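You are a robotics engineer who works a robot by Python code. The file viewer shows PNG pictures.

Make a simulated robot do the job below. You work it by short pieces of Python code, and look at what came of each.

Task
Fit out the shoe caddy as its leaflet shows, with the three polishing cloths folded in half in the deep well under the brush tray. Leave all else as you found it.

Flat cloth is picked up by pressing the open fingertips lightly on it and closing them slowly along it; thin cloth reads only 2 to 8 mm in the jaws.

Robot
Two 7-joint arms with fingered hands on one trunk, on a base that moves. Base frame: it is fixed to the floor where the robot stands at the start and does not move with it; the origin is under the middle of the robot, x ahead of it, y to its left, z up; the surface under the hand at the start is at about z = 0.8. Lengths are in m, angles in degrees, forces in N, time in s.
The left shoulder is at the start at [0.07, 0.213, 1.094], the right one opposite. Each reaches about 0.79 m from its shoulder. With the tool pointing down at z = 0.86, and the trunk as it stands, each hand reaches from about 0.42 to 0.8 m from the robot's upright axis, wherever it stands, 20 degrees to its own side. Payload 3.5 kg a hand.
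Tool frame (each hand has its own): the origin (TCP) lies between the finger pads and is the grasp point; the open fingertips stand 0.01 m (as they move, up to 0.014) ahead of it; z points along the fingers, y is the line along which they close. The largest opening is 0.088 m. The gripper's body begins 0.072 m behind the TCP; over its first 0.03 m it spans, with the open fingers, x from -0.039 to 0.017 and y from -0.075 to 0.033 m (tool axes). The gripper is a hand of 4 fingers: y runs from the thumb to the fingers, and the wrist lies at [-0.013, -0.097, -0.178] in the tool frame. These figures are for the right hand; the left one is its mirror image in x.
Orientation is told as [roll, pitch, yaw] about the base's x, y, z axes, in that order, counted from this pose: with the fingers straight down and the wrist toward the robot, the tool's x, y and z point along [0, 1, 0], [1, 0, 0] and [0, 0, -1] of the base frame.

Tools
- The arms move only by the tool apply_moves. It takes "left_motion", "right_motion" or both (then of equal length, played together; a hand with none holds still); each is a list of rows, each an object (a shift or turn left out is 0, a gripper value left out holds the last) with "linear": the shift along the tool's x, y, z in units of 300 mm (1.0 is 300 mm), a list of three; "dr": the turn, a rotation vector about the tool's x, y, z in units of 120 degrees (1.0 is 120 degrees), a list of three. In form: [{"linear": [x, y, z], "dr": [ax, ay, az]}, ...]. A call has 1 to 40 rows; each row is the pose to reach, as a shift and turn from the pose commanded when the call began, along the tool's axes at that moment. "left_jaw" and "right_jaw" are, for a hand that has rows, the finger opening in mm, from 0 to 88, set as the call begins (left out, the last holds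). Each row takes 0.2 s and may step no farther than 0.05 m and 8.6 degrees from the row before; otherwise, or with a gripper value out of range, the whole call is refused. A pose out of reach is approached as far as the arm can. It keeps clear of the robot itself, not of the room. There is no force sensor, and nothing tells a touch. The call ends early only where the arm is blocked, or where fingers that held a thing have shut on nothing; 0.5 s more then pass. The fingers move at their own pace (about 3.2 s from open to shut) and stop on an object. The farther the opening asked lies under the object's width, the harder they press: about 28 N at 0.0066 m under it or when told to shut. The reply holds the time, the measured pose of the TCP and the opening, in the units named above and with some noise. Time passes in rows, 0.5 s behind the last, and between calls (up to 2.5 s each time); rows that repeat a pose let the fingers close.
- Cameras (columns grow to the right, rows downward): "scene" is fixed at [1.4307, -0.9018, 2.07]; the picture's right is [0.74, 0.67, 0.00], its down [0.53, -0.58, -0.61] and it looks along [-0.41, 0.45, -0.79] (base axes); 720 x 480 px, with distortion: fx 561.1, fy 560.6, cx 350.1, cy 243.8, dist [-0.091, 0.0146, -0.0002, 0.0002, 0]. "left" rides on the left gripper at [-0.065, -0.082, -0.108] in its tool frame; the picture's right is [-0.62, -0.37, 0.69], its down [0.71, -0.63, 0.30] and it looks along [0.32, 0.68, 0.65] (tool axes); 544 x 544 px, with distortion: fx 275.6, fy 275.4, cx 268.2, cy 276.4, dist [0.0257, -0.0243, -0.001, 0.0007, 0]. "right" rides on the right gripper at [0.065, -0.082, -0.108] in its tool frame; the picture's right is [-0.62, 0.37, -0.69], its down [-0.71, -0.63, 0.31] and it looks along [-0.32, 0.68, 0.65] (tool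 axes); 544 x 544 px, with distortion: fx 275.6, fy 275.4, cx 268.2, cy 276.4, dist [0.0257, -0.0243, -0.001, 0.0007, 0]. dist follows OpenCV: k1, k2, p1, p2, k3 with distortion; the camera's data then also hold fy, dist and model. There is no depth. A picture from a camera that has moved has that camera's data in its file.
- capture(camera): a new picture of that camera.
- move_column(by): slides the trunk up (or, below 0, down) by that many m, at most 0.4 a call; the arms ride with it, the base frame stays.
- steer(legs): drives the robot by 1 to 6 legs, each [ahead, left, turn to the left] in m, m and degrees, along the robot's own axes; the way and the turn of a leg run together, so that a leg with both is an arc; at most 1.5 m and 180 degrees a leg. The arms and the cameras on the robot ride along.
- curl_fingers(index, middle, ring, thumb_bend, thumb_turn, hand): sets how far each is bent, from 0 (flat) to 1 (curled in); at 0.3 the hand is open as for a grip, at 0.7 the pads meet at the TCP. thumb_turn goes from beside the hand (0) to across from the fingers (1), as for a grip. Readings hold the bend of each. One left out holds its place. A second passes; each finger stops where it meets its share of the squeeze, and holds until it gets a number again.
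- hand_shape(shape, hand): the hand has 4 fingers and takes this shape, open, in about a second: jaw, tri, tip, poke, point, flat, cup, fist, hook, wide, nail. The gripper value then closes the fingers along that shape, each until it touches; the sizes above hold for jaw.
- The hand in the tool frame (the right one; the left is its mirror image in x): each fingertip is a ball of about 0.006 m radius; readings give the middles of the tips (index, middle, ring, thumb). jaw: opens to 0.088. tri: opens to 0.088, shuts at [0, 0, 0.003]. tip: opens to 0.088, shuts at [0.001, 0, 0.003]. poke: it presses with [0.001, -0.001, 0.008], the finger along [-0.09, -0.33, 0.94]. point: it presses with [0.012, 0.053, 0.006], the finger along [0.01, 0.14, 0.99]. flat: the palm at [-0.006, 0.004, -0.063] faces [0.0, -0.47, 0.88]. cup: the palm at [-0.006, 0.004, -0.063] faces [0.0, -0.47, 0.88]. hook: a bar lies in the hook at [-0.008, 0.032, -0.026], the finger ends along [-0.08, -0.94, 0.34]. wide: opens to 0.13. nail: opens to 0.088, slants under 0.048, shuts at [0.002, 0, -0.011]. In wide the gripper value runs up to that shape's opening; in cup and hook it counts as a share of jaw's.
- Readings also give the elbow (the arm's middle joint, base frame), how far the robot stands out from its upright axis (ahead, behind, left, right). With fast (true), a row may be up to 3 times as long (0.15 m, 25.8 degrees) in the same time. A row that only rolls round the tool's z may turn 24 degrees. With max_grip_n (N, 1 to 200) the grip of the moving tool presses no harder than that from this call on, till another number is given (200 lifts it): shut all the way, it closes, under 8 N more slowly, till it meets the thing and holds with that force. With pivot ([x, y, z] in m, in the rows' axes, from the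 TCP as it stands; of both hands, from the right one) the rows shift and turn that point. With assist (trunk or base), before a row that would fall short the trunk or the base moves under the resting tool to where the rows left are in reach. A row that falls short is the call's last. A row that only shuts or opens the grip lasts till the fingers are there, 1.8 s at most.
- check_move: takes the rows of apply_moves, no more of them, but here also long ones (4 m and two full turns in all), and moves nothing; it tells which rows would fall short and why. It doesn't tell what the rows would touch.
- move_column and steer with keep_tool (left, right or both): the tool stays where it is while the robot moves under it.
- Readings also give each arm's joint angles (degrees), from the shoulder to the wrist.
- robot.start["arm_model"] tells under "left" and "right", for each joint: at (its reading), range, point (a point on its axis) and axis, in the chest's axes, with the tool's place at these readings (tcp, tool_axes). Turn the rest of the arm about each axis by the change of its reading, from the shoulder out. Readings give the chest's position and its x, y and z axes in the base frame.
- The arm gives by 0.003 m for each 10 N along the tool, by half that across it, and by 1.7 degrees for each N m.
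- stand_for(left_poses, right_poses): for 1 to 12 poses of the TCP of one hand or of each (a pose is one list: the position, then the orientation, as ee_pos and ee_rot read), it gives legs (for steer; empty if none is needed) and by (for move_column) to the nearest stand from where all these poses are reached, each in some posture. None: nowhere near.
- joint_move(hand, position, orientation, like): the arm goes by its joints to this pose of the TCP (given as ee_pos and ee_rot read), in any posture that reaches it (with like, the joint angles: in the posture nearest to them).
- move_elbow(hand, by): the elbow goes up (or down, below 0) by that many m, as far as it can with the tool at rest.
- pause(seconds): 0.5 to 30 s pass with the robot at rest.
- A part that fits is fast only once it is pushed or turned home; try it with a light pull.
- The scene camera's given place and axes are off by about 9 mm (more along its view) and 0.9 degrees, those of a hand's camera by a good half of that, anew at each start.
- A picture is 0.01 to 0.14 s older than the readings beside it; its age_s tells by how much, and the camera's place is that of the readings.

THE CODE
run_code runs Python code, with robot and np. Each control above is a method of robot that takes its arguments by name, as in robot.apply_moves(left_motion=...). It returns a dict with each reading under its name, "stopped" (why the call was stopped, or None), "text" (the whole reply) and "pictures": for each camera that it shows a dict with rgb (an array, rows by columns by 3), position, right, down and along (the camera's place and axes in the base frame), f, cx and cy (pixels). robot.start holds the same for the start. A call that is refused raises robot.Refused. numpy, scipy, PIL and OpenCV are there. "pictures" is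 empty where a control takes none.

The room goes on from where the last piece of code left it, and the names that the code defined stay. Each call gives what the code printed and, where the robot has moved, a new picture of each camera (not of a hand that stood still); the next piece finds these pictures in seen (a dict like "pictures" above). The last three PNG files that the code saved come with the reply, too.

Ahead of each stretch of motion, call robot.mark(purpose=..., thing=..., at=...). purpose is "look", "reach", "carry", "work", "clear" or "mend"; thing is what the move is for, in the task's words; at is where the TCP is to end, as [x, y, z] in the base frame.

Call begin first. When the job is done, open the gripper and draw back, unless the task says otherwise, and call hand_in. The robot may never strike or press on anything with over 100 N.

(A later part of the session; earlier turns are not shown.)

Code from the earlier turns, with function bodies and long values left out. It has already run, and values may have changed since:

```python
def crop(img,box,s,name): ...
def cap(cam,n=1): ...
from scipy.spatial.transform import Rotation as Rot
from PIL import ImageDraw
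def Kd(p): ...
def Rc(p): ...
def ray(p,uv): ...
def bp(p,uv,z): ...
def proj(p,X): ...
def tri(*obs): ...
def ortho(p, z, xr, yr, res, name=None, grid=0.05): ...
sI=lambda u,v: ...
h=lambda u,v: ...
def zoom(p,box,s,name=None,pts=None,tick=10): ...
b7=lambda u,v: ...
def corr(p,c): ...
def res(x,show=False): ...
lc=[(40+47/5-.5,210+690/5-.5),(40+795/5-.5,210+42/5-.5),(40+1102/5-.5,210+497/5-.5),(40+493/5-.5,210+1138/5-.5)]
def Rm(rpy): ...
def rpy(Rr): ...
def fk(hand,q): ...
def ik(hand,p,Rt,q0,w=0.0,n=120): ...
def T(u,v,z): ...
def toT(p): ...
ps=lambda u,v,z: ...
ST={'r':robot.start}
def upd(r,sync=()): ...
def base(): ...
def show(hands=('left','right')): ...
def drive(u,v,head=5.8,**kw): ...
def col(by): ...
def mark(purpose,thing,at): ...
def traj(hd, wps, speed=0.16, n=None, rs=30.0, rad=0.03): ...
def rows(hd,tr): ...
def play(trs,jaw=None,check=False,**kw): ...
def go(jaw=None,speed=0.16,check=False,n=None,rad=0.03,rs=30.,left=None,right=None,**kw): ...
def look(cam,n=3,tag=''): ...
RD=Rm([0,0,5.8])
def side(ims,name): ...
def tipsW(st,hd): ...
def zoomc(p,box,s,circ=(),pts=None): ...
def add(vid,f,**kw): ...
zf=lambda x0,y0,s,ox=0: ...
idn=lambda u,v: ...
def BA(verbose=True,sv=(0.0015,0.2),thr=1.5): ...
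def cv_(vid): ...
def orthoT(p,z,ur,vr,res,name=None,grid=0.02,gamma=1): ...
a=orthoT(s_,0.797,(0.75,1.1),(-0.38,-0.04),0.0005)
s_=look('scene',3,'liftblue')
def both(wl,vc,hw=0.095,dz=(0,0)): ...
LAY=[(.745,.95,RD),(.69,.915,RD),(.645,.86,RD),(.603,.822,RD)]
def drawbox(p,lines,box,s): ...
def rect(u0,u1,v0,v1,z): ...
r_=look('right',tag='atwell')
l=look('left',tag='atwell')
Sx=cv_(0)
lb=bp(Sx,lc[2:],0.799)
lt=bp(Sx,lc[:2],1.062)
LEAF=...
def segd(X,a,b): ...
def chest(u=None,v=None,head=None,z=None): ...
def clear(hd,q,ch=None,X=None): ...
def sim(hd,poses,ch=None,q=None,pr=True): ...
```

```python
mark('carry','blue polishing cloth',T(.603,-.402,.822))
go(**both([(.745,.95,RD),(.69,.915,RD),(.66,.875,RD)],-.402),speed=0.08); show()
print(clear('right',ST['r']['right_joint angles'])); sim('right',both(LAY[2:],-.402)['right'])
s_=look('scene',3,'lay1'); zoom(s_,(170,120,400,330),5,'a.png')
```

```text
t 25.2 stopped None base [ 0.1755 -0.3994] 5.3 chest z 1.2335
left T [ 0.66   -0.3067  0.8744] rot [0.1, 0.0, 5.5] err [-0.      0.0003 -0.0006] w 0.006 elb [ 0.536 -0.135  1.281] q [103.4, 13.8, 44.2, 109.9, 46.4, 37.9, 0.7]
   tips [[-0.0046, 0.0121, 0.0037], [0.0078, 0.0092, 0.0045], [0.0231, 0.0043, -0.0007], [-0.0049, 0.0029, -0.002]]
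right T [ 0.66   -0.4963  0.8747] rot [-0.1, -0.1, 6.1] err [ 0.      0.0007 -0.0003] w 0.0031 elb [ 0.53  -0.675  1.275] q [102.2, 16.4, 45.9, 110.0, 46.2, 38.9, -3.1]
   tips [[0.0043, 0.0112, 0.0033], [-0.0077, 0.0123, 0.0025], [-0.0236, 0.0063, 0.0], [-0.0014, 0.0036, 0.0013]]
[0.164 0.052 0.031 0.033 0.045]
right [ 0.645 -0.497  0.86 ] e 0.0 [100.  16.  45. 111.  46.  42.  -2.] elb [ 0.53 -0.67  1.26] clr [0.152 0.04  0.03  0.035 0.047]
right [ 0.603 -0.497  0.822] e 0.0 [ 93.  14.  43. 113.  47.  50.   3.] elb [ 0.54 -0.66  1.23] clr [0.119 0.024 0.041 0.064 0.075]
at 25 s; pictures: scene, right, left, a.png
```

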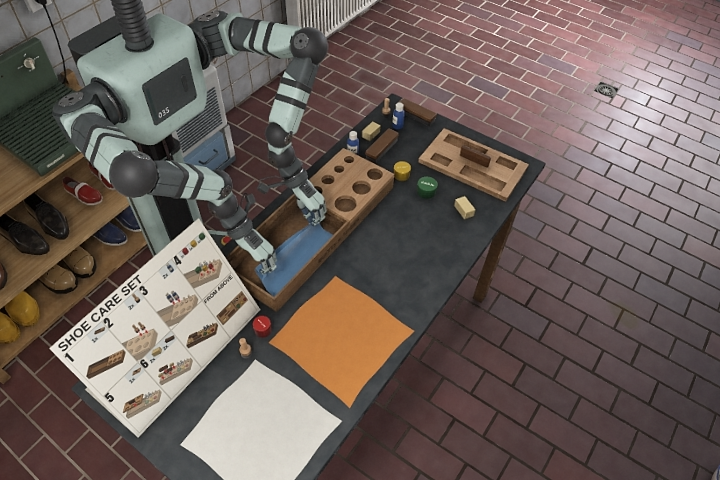

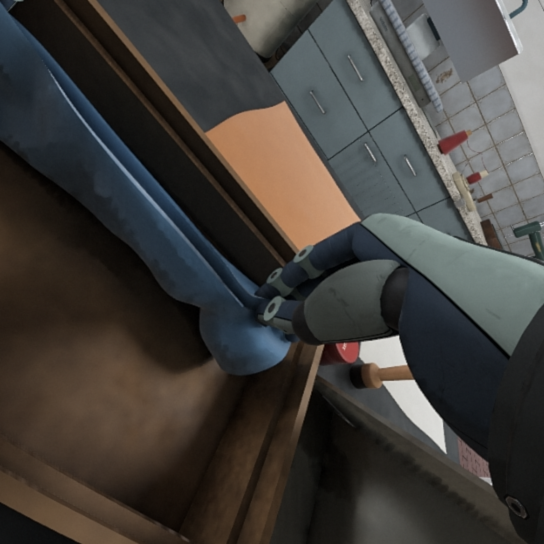

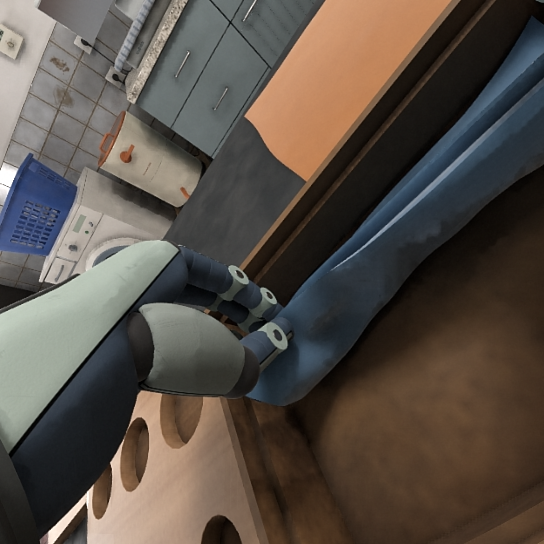

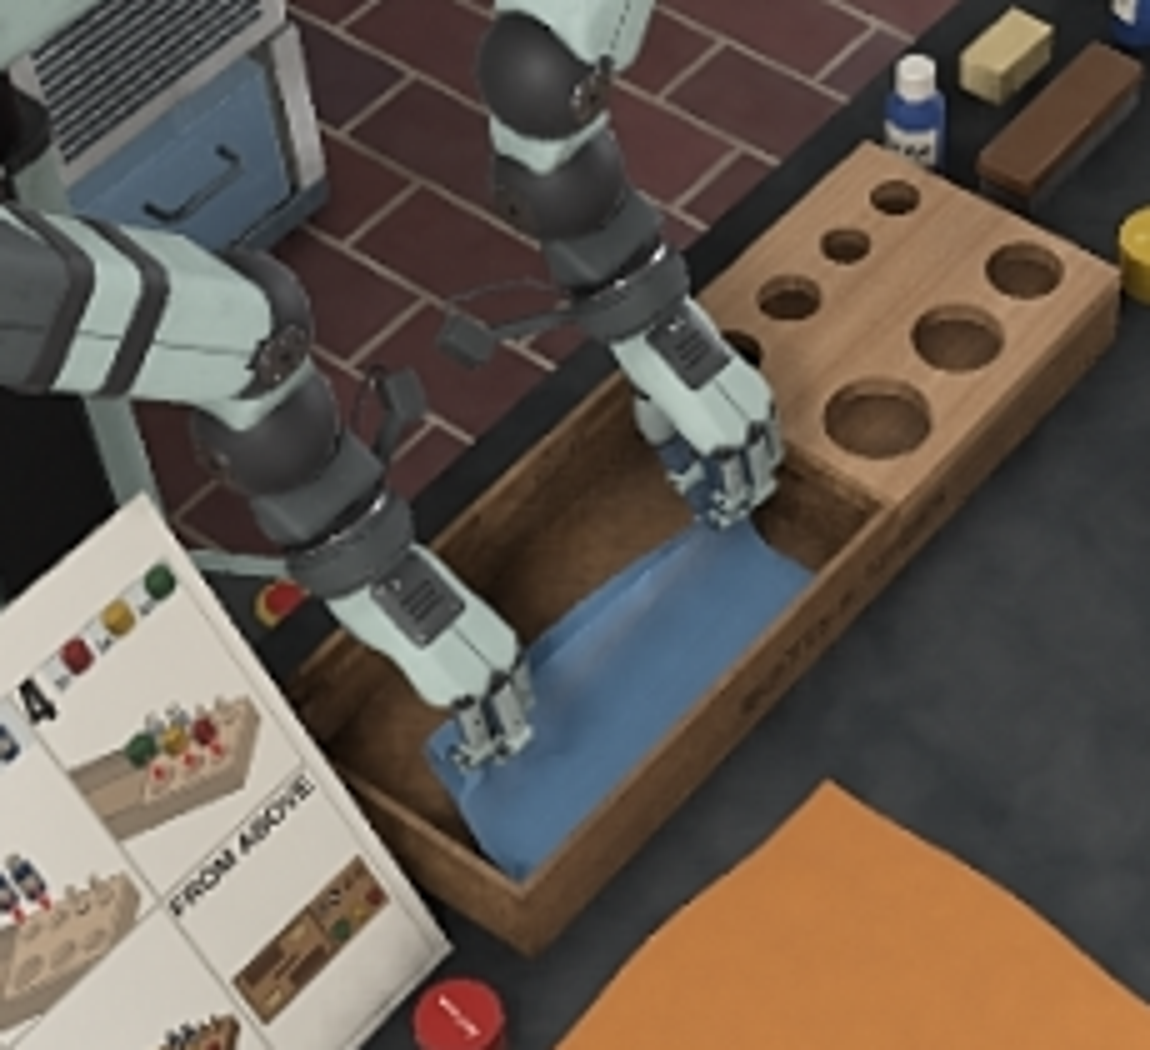

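```python
go(**both([(.63,.846,RD),(.599,.824,RD)],-.402),speed=0.06); show()
print(clear('right',ST['r']['right_joint angles']))
s_=look('scene',3,'lay2'); zoom(s_,(170,120,400,330),5,'a.png')
```

```text
t 27.5 stopped None base [ 0.1755 -0.3994] 5.3 chest z 1.2335
left T [ 0.5993 -0.3058  0.8237] rot [0.1, 0.1, 5.5] err [ 0.0003  0.0012 -0.0003] w 0.006 elb [ 0.542 -0.153  1.236] q [94.8, 10.0, 41.1, 114.4, 49.6, 50.1, 10.2]
   tips [[-0.0046, 0.0121, 0.0037], [0.0078, 0.0092, 0.0045], [0.0231, 0.0043, -0.0007], [-0.0049, 0.0029, -0.002]]
right T [ 0.5996 -0.4962  0.8242] rot [0.0, -0.1, 5.7] err [0.0006 0.0008 0.0002] w 0.0029 elb [ 0.536 -0.658  1.232] q [93.8, 13.0, 42.7, 114.6, 48.8, 51.2, 5.8]
   tips [[0.0043, 0.0112, 0.0033], [-0.0077, 0.0123, 0.0025], [-0.0236, 0.0063, 0.0], [-0.0014, 0.0036, 0.0013]]
[0.121 0.03  0.047 0.067 0.078]
at 28 s; pictures: scene, right, left, a.png
```

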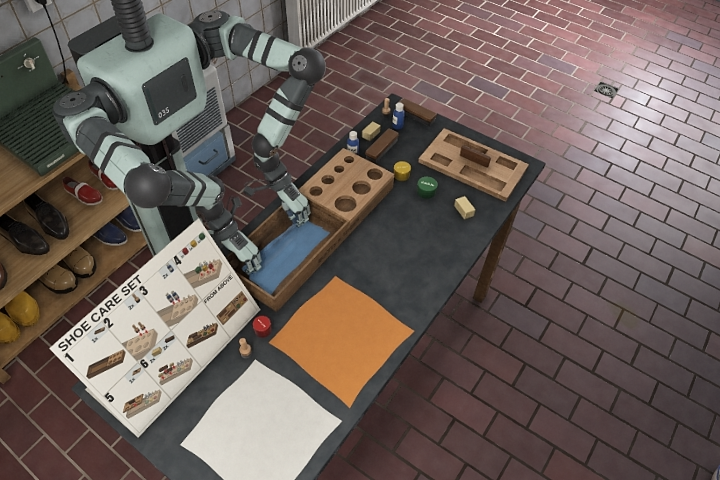

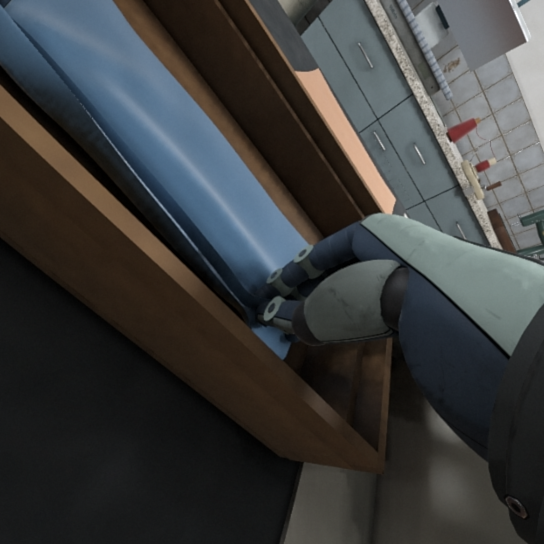

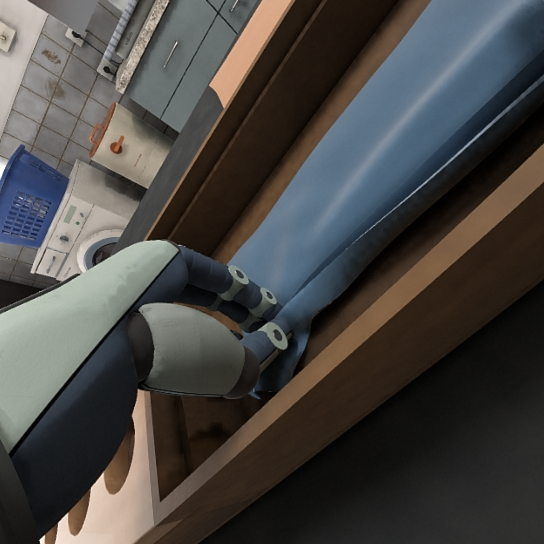

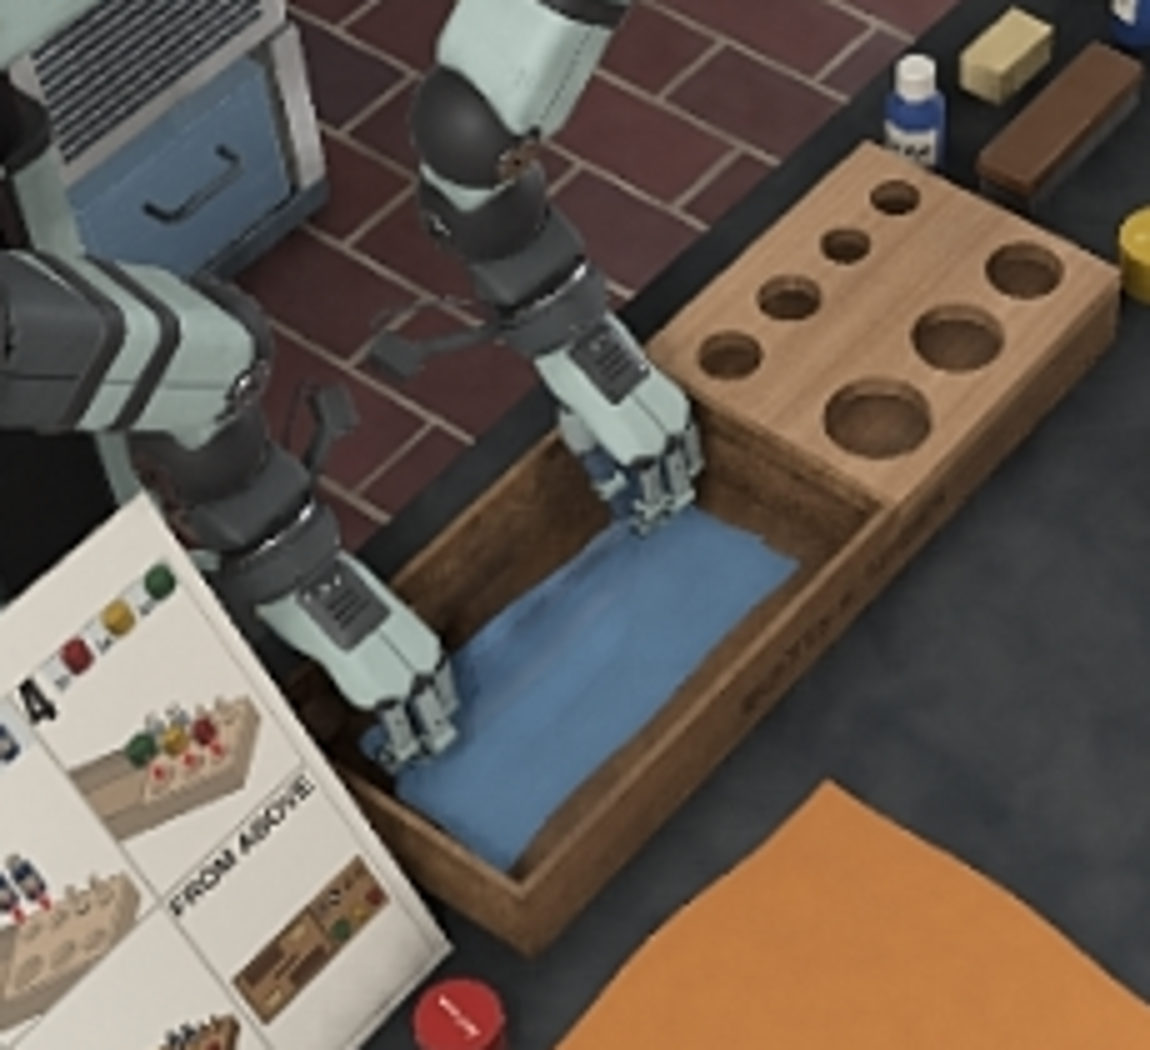

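```python
mark('clear','blue polishing cloth',T(.70,-.402,.97))
go(**both([(.601,.826,RD)],-.402),jaw=24,n=4); show()
go(**both([(.603,.85,RD),(.64,.90,RD),(.70,.97,RD)],-.402),speed=0.09,rad=0.02); show()
s_=look('scene',4,'laid1'); l=look('left',tag='laid1'); r_=look('right',tag='laid1')
side([orthoT(s_,.804,(.53,.77),(-.58,-.22),.0005,gamma=.7),zoom(s_,(220,180,360,310),5)],'a.png')
```

```text
t 29.4 stopped None base [ 0.1755 -0.3994] 5.3 chest z 1.2335
left T [ 0.6011 -0.3057  0.8257] rot [0.1, 0.0, 5.6] err [ 0.0001  0.0013 -0.0003] w 0.0236 elb [ 0.542 -0.154  1.239] q [95.2, 10.0, 41.2, 114.4, 49.7, 49.7, 10.1]
   tips [[-0.006, 0.0185, 0.0034], [0.0105, 0.0178, 0.0036], [0.0228, 0.0177, -0.0001], [-0.0004, -0.0186, 0.0023]]
right T [ 0.6012 -0.4965  0.826 ] rot [0.0, 0.0, 5.7] err [0.0002 0.0005 0.    ] w 0.0255 elb [ 0.536 -0.66   1.234] q [94.2, 13.2, 42.8, 114.6, 48.7, 50.7, 5.6]
   tips [[0.0035, 0.0181, 0.0031], [-0.0083, 0.0182, 0.0029], [-0.0234, 0.0177, 0.0002], [-0.0004, -0.0187, 0.0032]]
t 32.7 stopped None base [ 0.1755 -0.3994] 5.3 chest z 1.2346
left T [ 0.7    -0.3066  0.9699] rot [0.0, 0.0, 5.5] err [-0.      0.0004 -0.0001] w 0.0236 elb [ 0.516 -0.119  1.344] q [115.9, 17.4, 49.9, 109.0, 51.1, 23.4, -2.6]
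   tips [[-0.006, 0.0185, 0.0034], [0.0105, 0.0178, 0.0036], [0.0228, 0.0177, -0.0001], [-0.0004, -0.0186, 0.0023]]
right T [ 0.7006 -0.4966  0.9701] rot [-0.1, -0.1, 5.6] err [0.0006 0.0004 0.0001] w 0.025 elb [ 0.512 -0.69   1.333] q [113.6, 19.9, 53.1, 108.6, 53.2, 24.6, -5.5]
   tips [[0.0035, 0.0181, 0.0031], [-0.0083, 0.0182, 0.0029], [-0.0234, 0.0177, 0.0002], [-0.0004, -0.0187, 0.0032]]
at 33 s; pictures: scene, right, left, a.png
```

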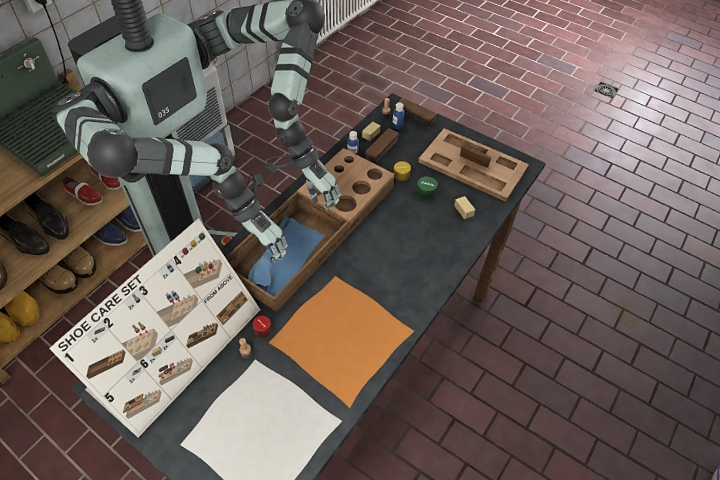

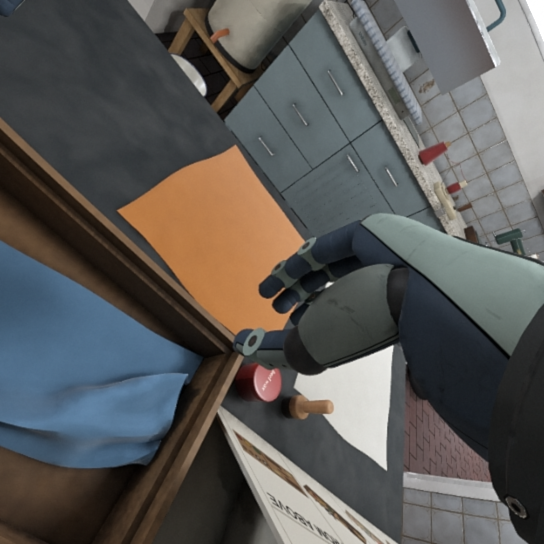

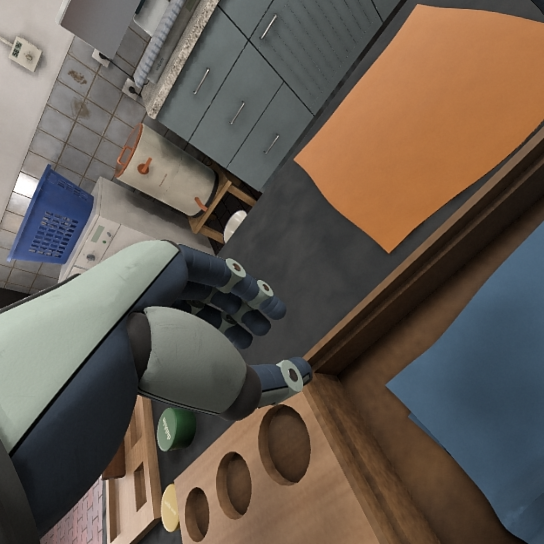

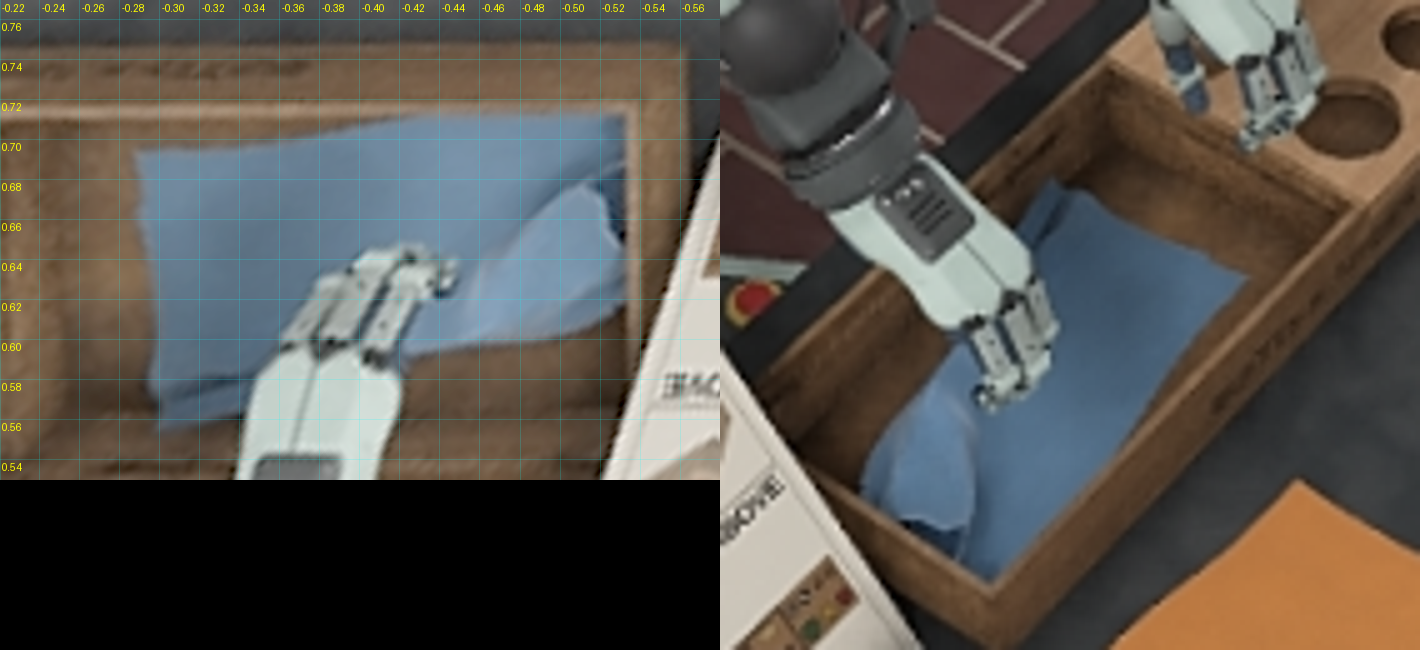

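```python
side([orthoT(l,.806,(.53,.77),(-.58,-.22),.0005,gamma=.7),orthoT(r_,.806,(.53,.77),(-.58,-.22),.0005,gamma=.7)],'a.png')
q=dict(r_); q['rgb']=np.clip(255*(r_['rgb']/255.)**.7,0,255).astype(np.uint8)
zoom(q,(0,230,260,544),4,'b.png')
zoom(s_,(235,205,335,305),10,'c.png')
```

```text
at 33 s; pictures: a.png, b.png, c.png
```

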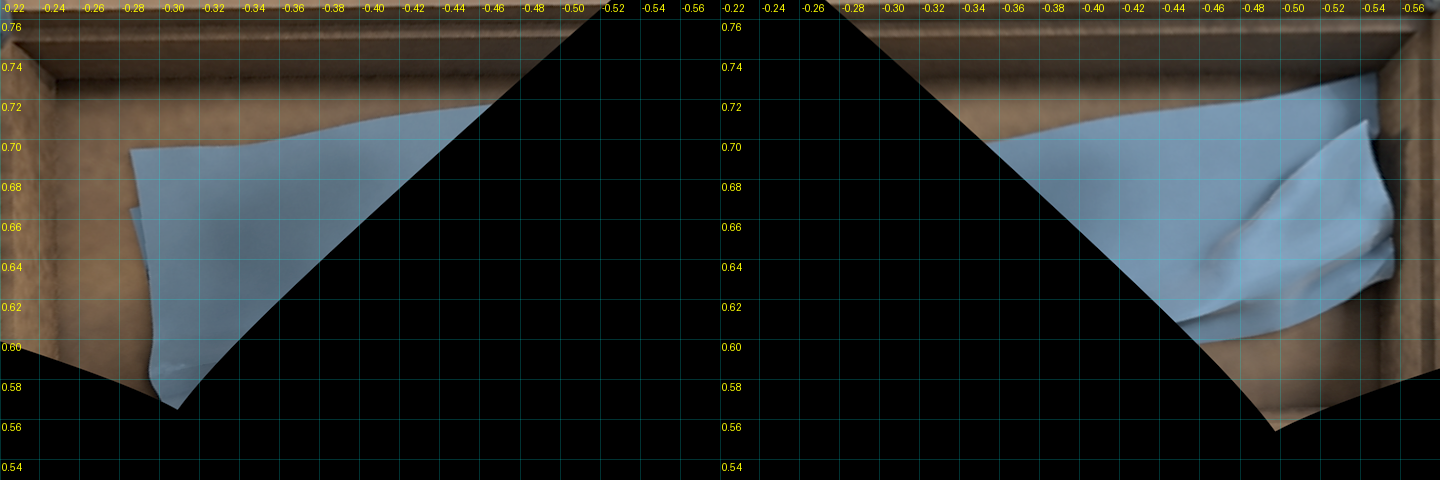

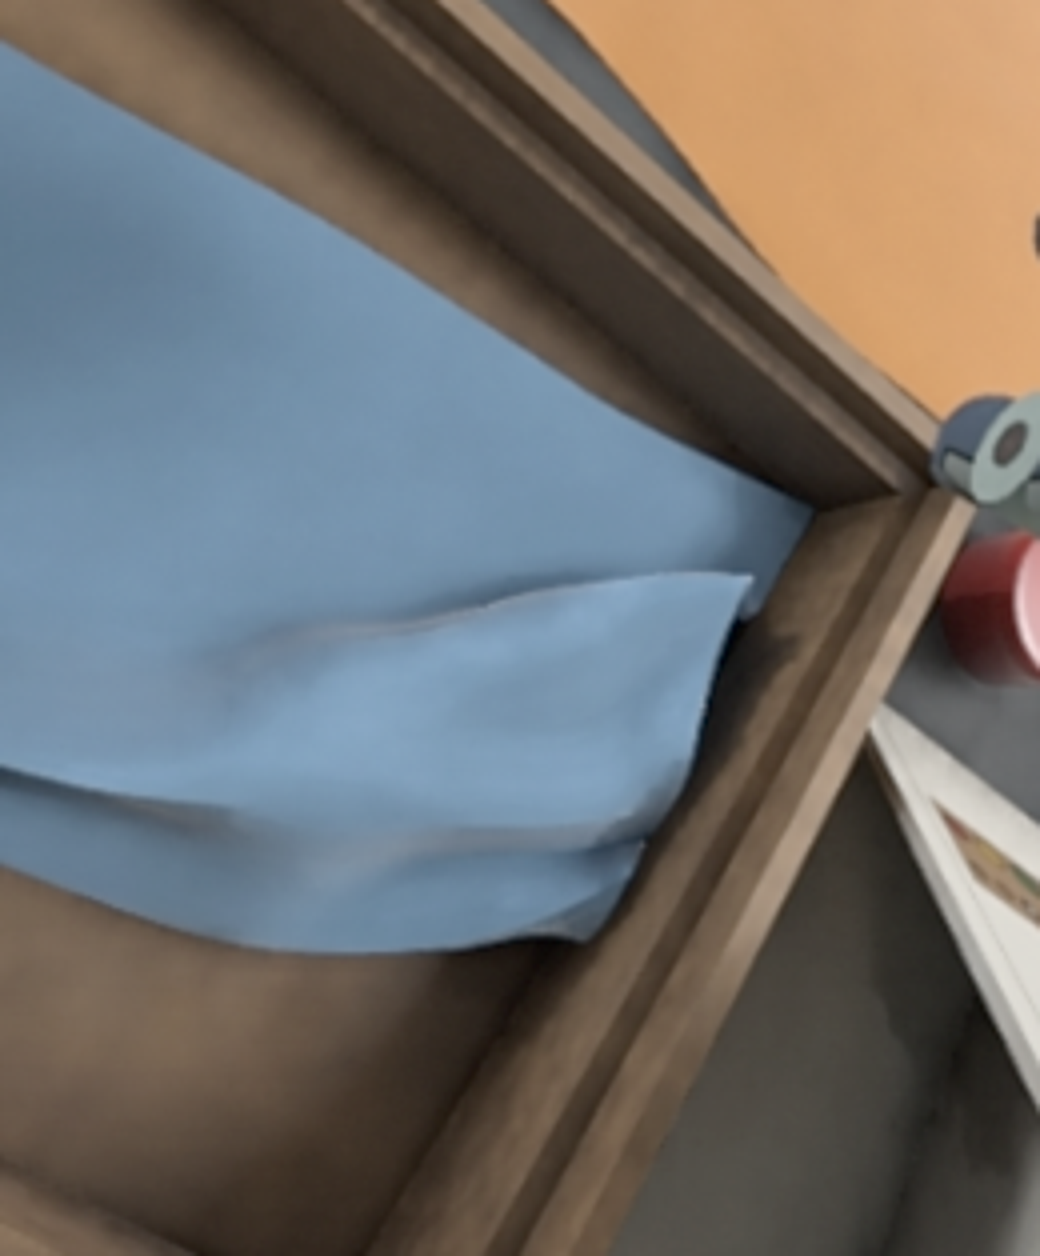

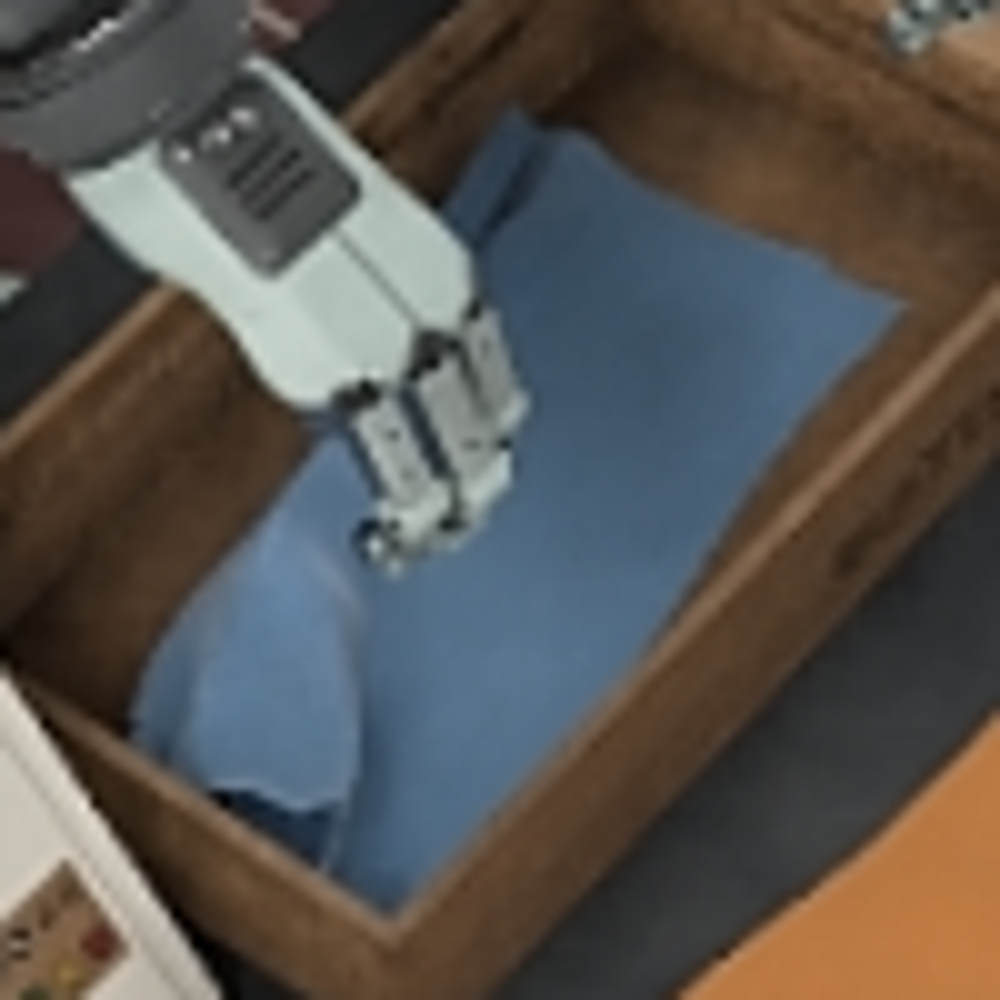

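```python
fr=zf(0,230,4); fs=zf(235,205,10)
for n,a,b in(('peak',(752,576),(335,805)),('peak2',(752,576),(350,790)),('near',(590,940),(135,725)),('kink',(650,838),(195,760)),('ridge start',(230,670),(340,580))):
    X,e=tri((r_,fr(*a)),(s_,fs(*b))); print(n,toT(X),e)
X,e=tri((l,(386,385)),(s_,fs(910,303))); print('left corner',toT(X),e)
X,e=tri((l,(409,417)),(s_,fs(828,262))); print('left lower corner',toT(X),e)
print(toT(bp(r_,fr(815,512),.802)),toT(bp(l,(338,375),.802)))
```

```text
peak [ 0.6969 -0.5292  0.8407] [0.0008, 0.0008]
peak2 [ 0.6972 -0.5263  0.844 ] [0.0014, 0.0014]
near [ 0.6317 -0.5415  0.8345] [0.0026, 0.0026]
kink [ 0.6509 -0.5407  0.8341] [0.0036, 0.0036]
ridge start [ 0.6361 -0.4635  0.8165] [0.0002, 0.0002]
left corner [ 0.6947 -0.2858  0.8042] [0.0007, 0.0007]
left lower corner [ 0.6648 -0.2851  0.8006] [0.0015, 0.0015]
[ 0.7355 -0.5499  0.802 ] [ 0.731  -0.2478  0.802 ]
at 33 s; pictures: none, as the robot has not moved
```

```python
def RT(roll=0,pitch=0,yaw=0): return Rot.from_euler('z',5.8,degrees=True).as_matrix()@Rm([roll,pitch,yaw])
RP=RT(0,14,0)
w1=[(T(.64,-.50,.89),RP),(T(.622,-.505,.85),RP),(T(.622,-.505,.8135),RP)]
w2=[(T(.586,-.486,.8135),RP)]
sim('right',[(T(.67,-.5,.93),RT(0,7,0))]+w1+w2); print(go(right=w1+w2,check=True))
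```

```text
right [ 0.67 -0.5   0.93] e 0.0 [109.  20.  52. 108.  52.  22.  -6.] elb [ 0.52 -0.69  1.31] clr [0.2   0.104 0.055 0.049 0.053]
right [ 0.64 -0.5   0.89] e 0.0 [104.  19.  51. 107.  51.  19.  -7.] elb [ 0.53 -0.69  1.29] clr [0.178 0.077 0.038 0.036 0.042]
right [ 0.622 -0.505  0.85 ] e 0.0 [ 99.  19.  48. 107.  47.  25.  -7.] elb [ 0.53 -0.69  1.26] clr [0.151 0.04  0.022 0.024 0.04 ]
right [ 0.622 -0.505  0.814] e 0.0 [ 94.  18.  46. 102.  43.  27. -10.] elb [ 0.53 -0.68  1.23] clr [0.123 0.013 0.019 0.026 0.048]
right [ 0.586 -0.486  0.814] e 0.0 [ 93.  15.  47. 108.  48.  32.  -2.] elb [ 0.54 -0.67  1.23] clr [0.119 0.027 0.041 0.055 0.081]
every row is in reach
right fingertips at the last pose, as now bent (base frame): [[0.648, -0.417, 0.806], [0.65, -0.431, 0.806], [0.652, -0.445, 0.809], [0.613, -0.426, 0.815]]
at 33 s; pictures: scene
```

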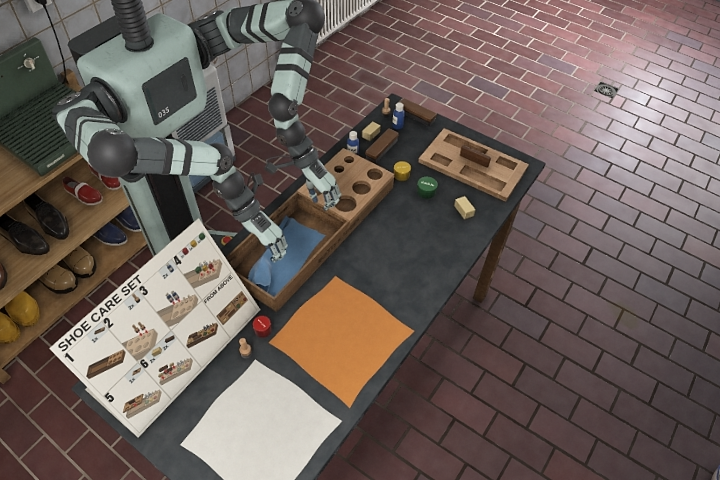

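```python
RP=RT(-6,13,-6)
w1=[(T(.645,-.50,.89),RP),(T(.620,-.505,.85),RP),(T(.620,-.505,.8145),RP)]
w2=[(T(.586,-.487,.8135),RP)]
sim('right',w1+w2)
mark('mend','blue polishing cloth',T(.586,-.487,.8135))
go(right=w1,jaw=0,speed=0.08); show(('right',))
```

```text
right [ 0.645 -0.5    0.89 ] e 0.0 [104.  12.  51. 103.  59.  18.   1.] elb [ 0.53 -0.65  1.29] clr [0.177 0.096 0.061 0.048 0.047]
right [ 0.62  -0.505  0.85 ] e 0.0 [ 99.  12.  48. 105.  57.  24.   4.] elb [ 0.54 -0.65  1.26] clr [0.151 0.063 0.046 0.046 0.051]
right [ 0.62  -0.505  0.814] e 0.0 [ 94.  11.  46. 100.  53.  27.   1.] elb [ 0.54 -0.65  1.23] clr [0.124 0.038 0.048 0.05  0.058]
right [ 0.586 -0.487  0.814] e 0.0 [ 93.   7.  48. 105.  58.  30.  10.] elb [ 0.54 -0.63  1.23] clr [0.118 0.051 0.074 0.076 0.09 ]
t 35.9 stopped None base [ 0.1755 -0.3994] 5.3 chest z 1.2339
right T [ 0.6216 -0.5036  0.8185] rot [-6.1, 12.7, -0.2] err [0.0016 0.0014 0.004 ] w 0.0 elb [ 0.539 -0.644  1.239] q [94.9, 10.2, 46.0, 100.9, 53.6, 26.8, 2.4]
   tips [[0.0059, 0.0015, 0.0016], [-0.0082, 0.0005, 0.0023], [-0.0235, -0.0006, 0.0003], [0.0003, 0.0082, -0.0001]]
at 36 s; pictures: scene, right
```

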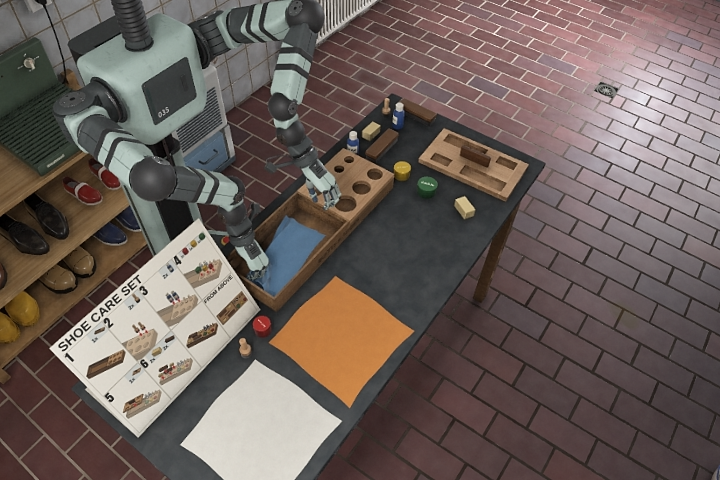

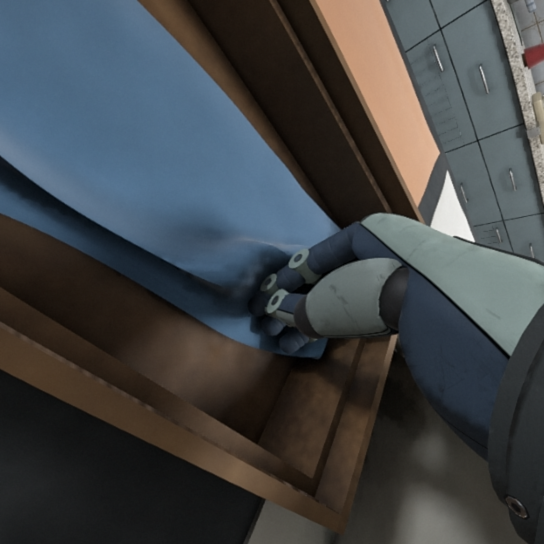

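```python
go(right=[(T(.614,-.502,.8165),RP),(T(.587,-.487,.816),RP)],speed=0.035); show(('right',))
r1=look('right',tag='smooth'); 
mark('clear','blue polishing cloth',T(.62,-.49,.92))
go(right=[(T(.588,-.487,.86),RP),(T(.62,-.49,.92),RT(0,5,0))],speed=0.08); show(('right',))
s_=look('scene',4,'laid1b'); r_=look('right',tag='laid1b'); l=look('left',tag='laid1b')
side([orthoT(s_,.805,(.53,.77),(-.58,-.22),.0005,gamma=.7),orthoT(r_,.805,(.53,.77),(-.58,-.22),.0005,gamma=.7)],'a.png')
zoom(s_,(235,205,335,305),8,'c.png')
```

```text
t 37.7 stopped None base [ 0.1755 -0.3994] 5.3 chest z 1.2339
right T [ 0.5894 -0.4869  0.819 ] rot [-6.0, 12.6, -0.2] err [0.0024 0.0001 0.003 ] w 0.0 elb [ 0.54  -0.627  1.237] q [94.4, 7.0, 47.1, 106.2, 58.4, 29.7, 11.3]
   tips [[0.0057, 0.0037, 0.0025], [-0.0082, 0.0005, 0.0023], [-0.0226, -0.0017, -0.0006], [0.0003, 0.0082, -0.0001]]
t 40.2 stopped None base [ 0.1755 -0.3994] 5.3 chest z 1.2343
right T [ 0.6203 -0.4891  0.9203] rot [0.0, 5.3, 5.9] err [0.0003 0.0009 0.0003] w 0.0 elb [ 0.522 -0.679  1.31 ] q [108.6, 17.7, 52.4, 119.7, 57.6, 30.9, 6.7]
   tips [[0.007, 0.0013, 0.0039], [-0.0098, -0.0018, 0.0019], [-0.023, 0.0026, -0.0006], [-0.0002, 0.0018, -0.0027]]
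at 40 s; pictures: scene, right, a.png, c.png
```

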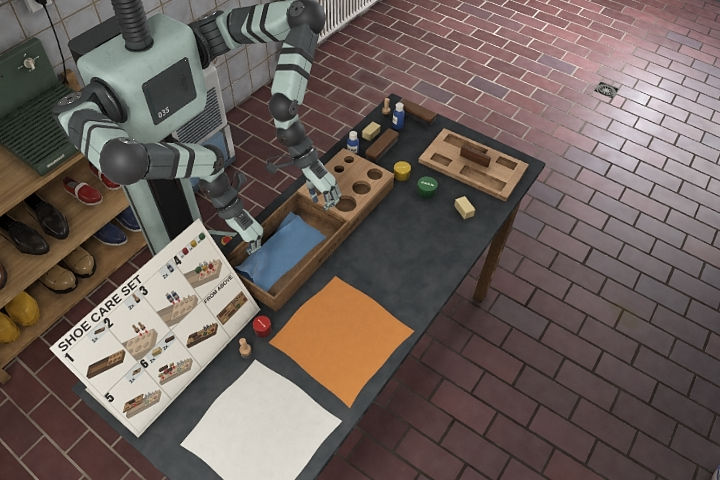

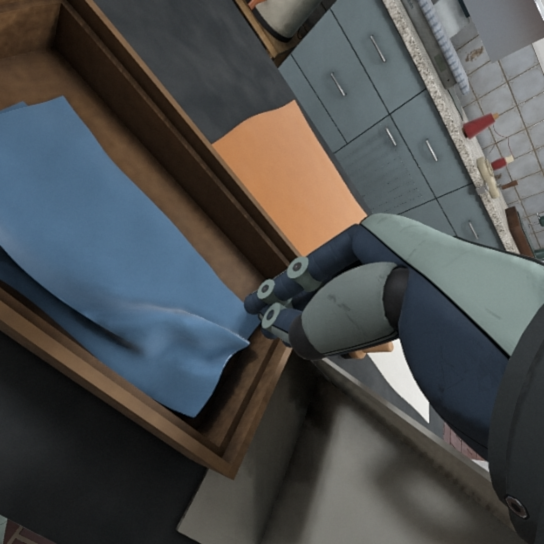

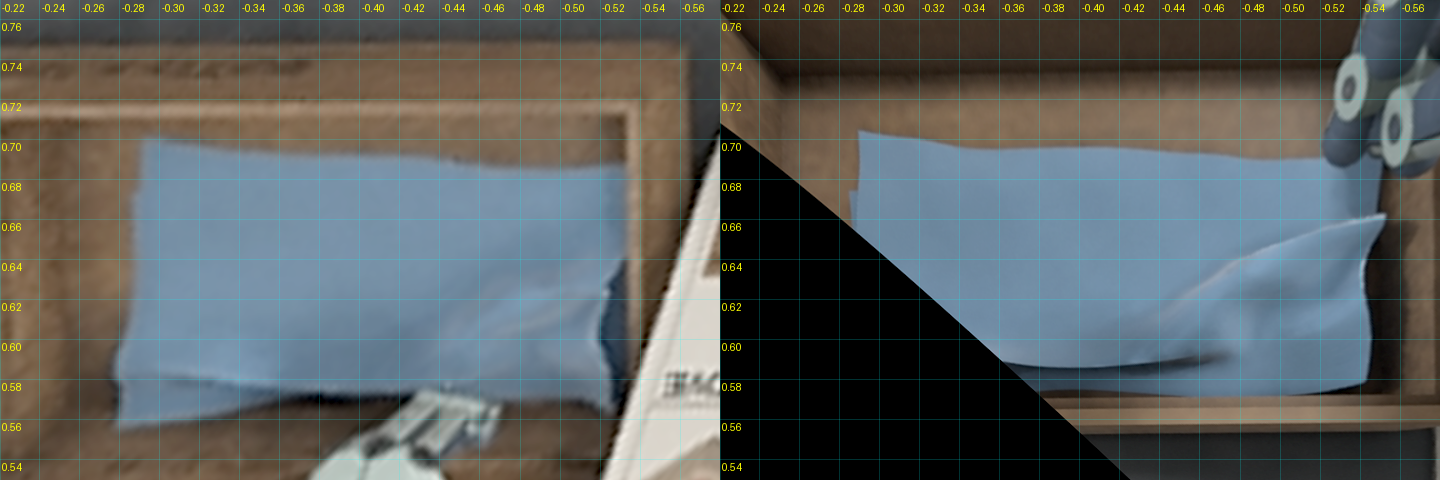

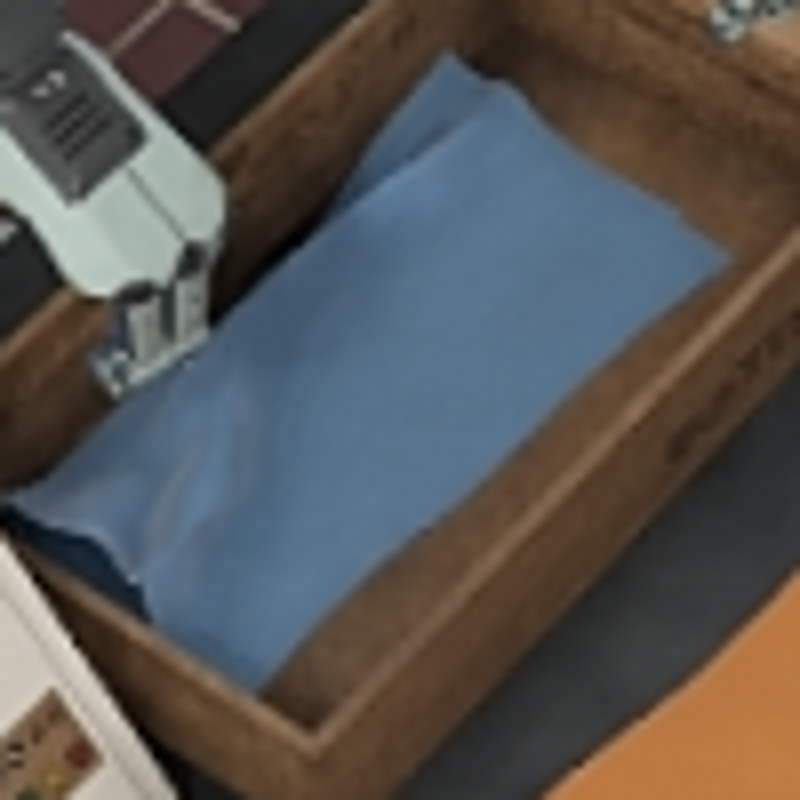

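```python
RO=RT(0,0,-3)
ch=chest(.30,-.50,5.8,1.234)
sim('right',[(T(.92,-.605,.98),RO),(T(.917,-.61,.85),RO),(T(.917,-.61,.805),RO)],ch)
mark('reach','orange polishing cloth',T(.921,-.515,.85))
go(left=[(T(.802,-.32,.98),RO)],right=[(T(.68,-.495,.97),RT(0,2,0)),(T(.793,-.51,.98),RO)],jaw=38,speed=0.15)
drive(0.30,-0.50); show()
go(left=[(T(.926,-.42,.83),RO)],right=[(T(.917,-.61,.83),RO)],speed=0.15); show()
print(clear('right',ST['r']['right_joint angles']))
l=look('left',tag='hoverO'); r_=look('right',tag='hoverO'); s_=look('scene',4,'hoverO')
side([orthoT(l,.797,(.76,1.1),(-.7,-.35),.0006),orthoT(r_,.797,(.76,1.1),(-.7,-.35),.0006)],'a.png')
side([orthoT(s_,.805,(.53,.77),(-.58,-.22),.0005,gamma=.7),zoom(s_,(235,205,335,305),7)],'b.png')
```

```text
right [ 0.92  -0.605  0.98 ] e 0.0 [108.  14.  53.  80.  48.  12. -20.] elb [ 0.65 -0.76  1.31] clr [0.166 0.217 0.236 0.236 0.239]
right [ 0.917 -0.61   0.85 ] e 0.0 [ 92.  11.  47.  70.  35.  19. -23.] elb [ 0.66 -0.75  1.23] clr [0.117 0.147 0.169 0.169 0.173]
right [ 0.917 -0.61   0.805] e 0.0 [ 85.   8.  45.  62.  31.  19. -25.] elb [ 0.66 -0.74  1.19] clr [0.092 0.12  0.147 0.146 0.152]
t 43.8 stopped None base [ 0.303  -0.4997] 5.7 chest z 1.2344
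left T [ 0.931  -0.4199  0.9781] rot [0.2, 0.2, 3.3] err [0. 0. 0.] w 0.0369 elb [ 0.653 -0.248  1.323] q [111.1, 11.6, 48.9, 81.5, 42.7, 9.4, -20.5]
   tips [[-0.0057, 0.0249, 0.0035], [0.0105, 0.0259, 0.0036], [0.0229, 0.0259, 0.0002], [0.0003, -0.0256, 0.0029]]
right T [ 0.9235 -0.6099  0.9781] rot [0.0, 0.3, 3.5] err [0. 0. 0.] w 0.0376 elb [ 0.65  -0.771  1.319] q [110.3, 15.9, 52.3, 84.5, 48.0, 13.0, -18.7]
   tips [[0.0043, 0.024, 0.0036], [-0.0093, 0.0251, 0.0031], [-0.0231, 0.0249, -0.0003], [-0.0003, -0.0258, 0.0026]]
t 45.7 stopped None base [ 0.3029 -0.4998] 5.7 chest z 1.2343
left T [ 0.9238 -0.419   0.8317] rot [-0.3, -0.2, 2.9] err [-0.0022  0.001   0.0017] w 0.0369 elb [ 0.669 -0.275  1.221] q [91.5, 5.9, 41.1, 67.6, 28.6, 16.2, -23.7]
   tips [[-0.0057, 0.0249, 0.0035], [0.0105, 0.0259, 0.0036], [0.0229, 0.0259, 0.0002], [0.0003, -0.0256, 0.0029]]
right T [ 0.9147 -0.6084  0.8315] rot [0.1, -0.1, 3.0] err [-0.0023  0.0016  0.0015] w 0.0376 elb [ 0.667 -0.746  1.222] q [91.5, 10.5, 44.1, 72.1, 32.9, 21.0, -21.3]
   tips [[0.0043, 0.024, 0.0036], [-0.0093, 0.0251, 0.0031], [-0.0231, 0.0249, -0.0003], [-0.0003, -0.0258, 0.0026]]
[0.114 0.146 0.156 0.156 0.161]
at 46 s; pictures: scene, right, left, a.png, b.png
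```

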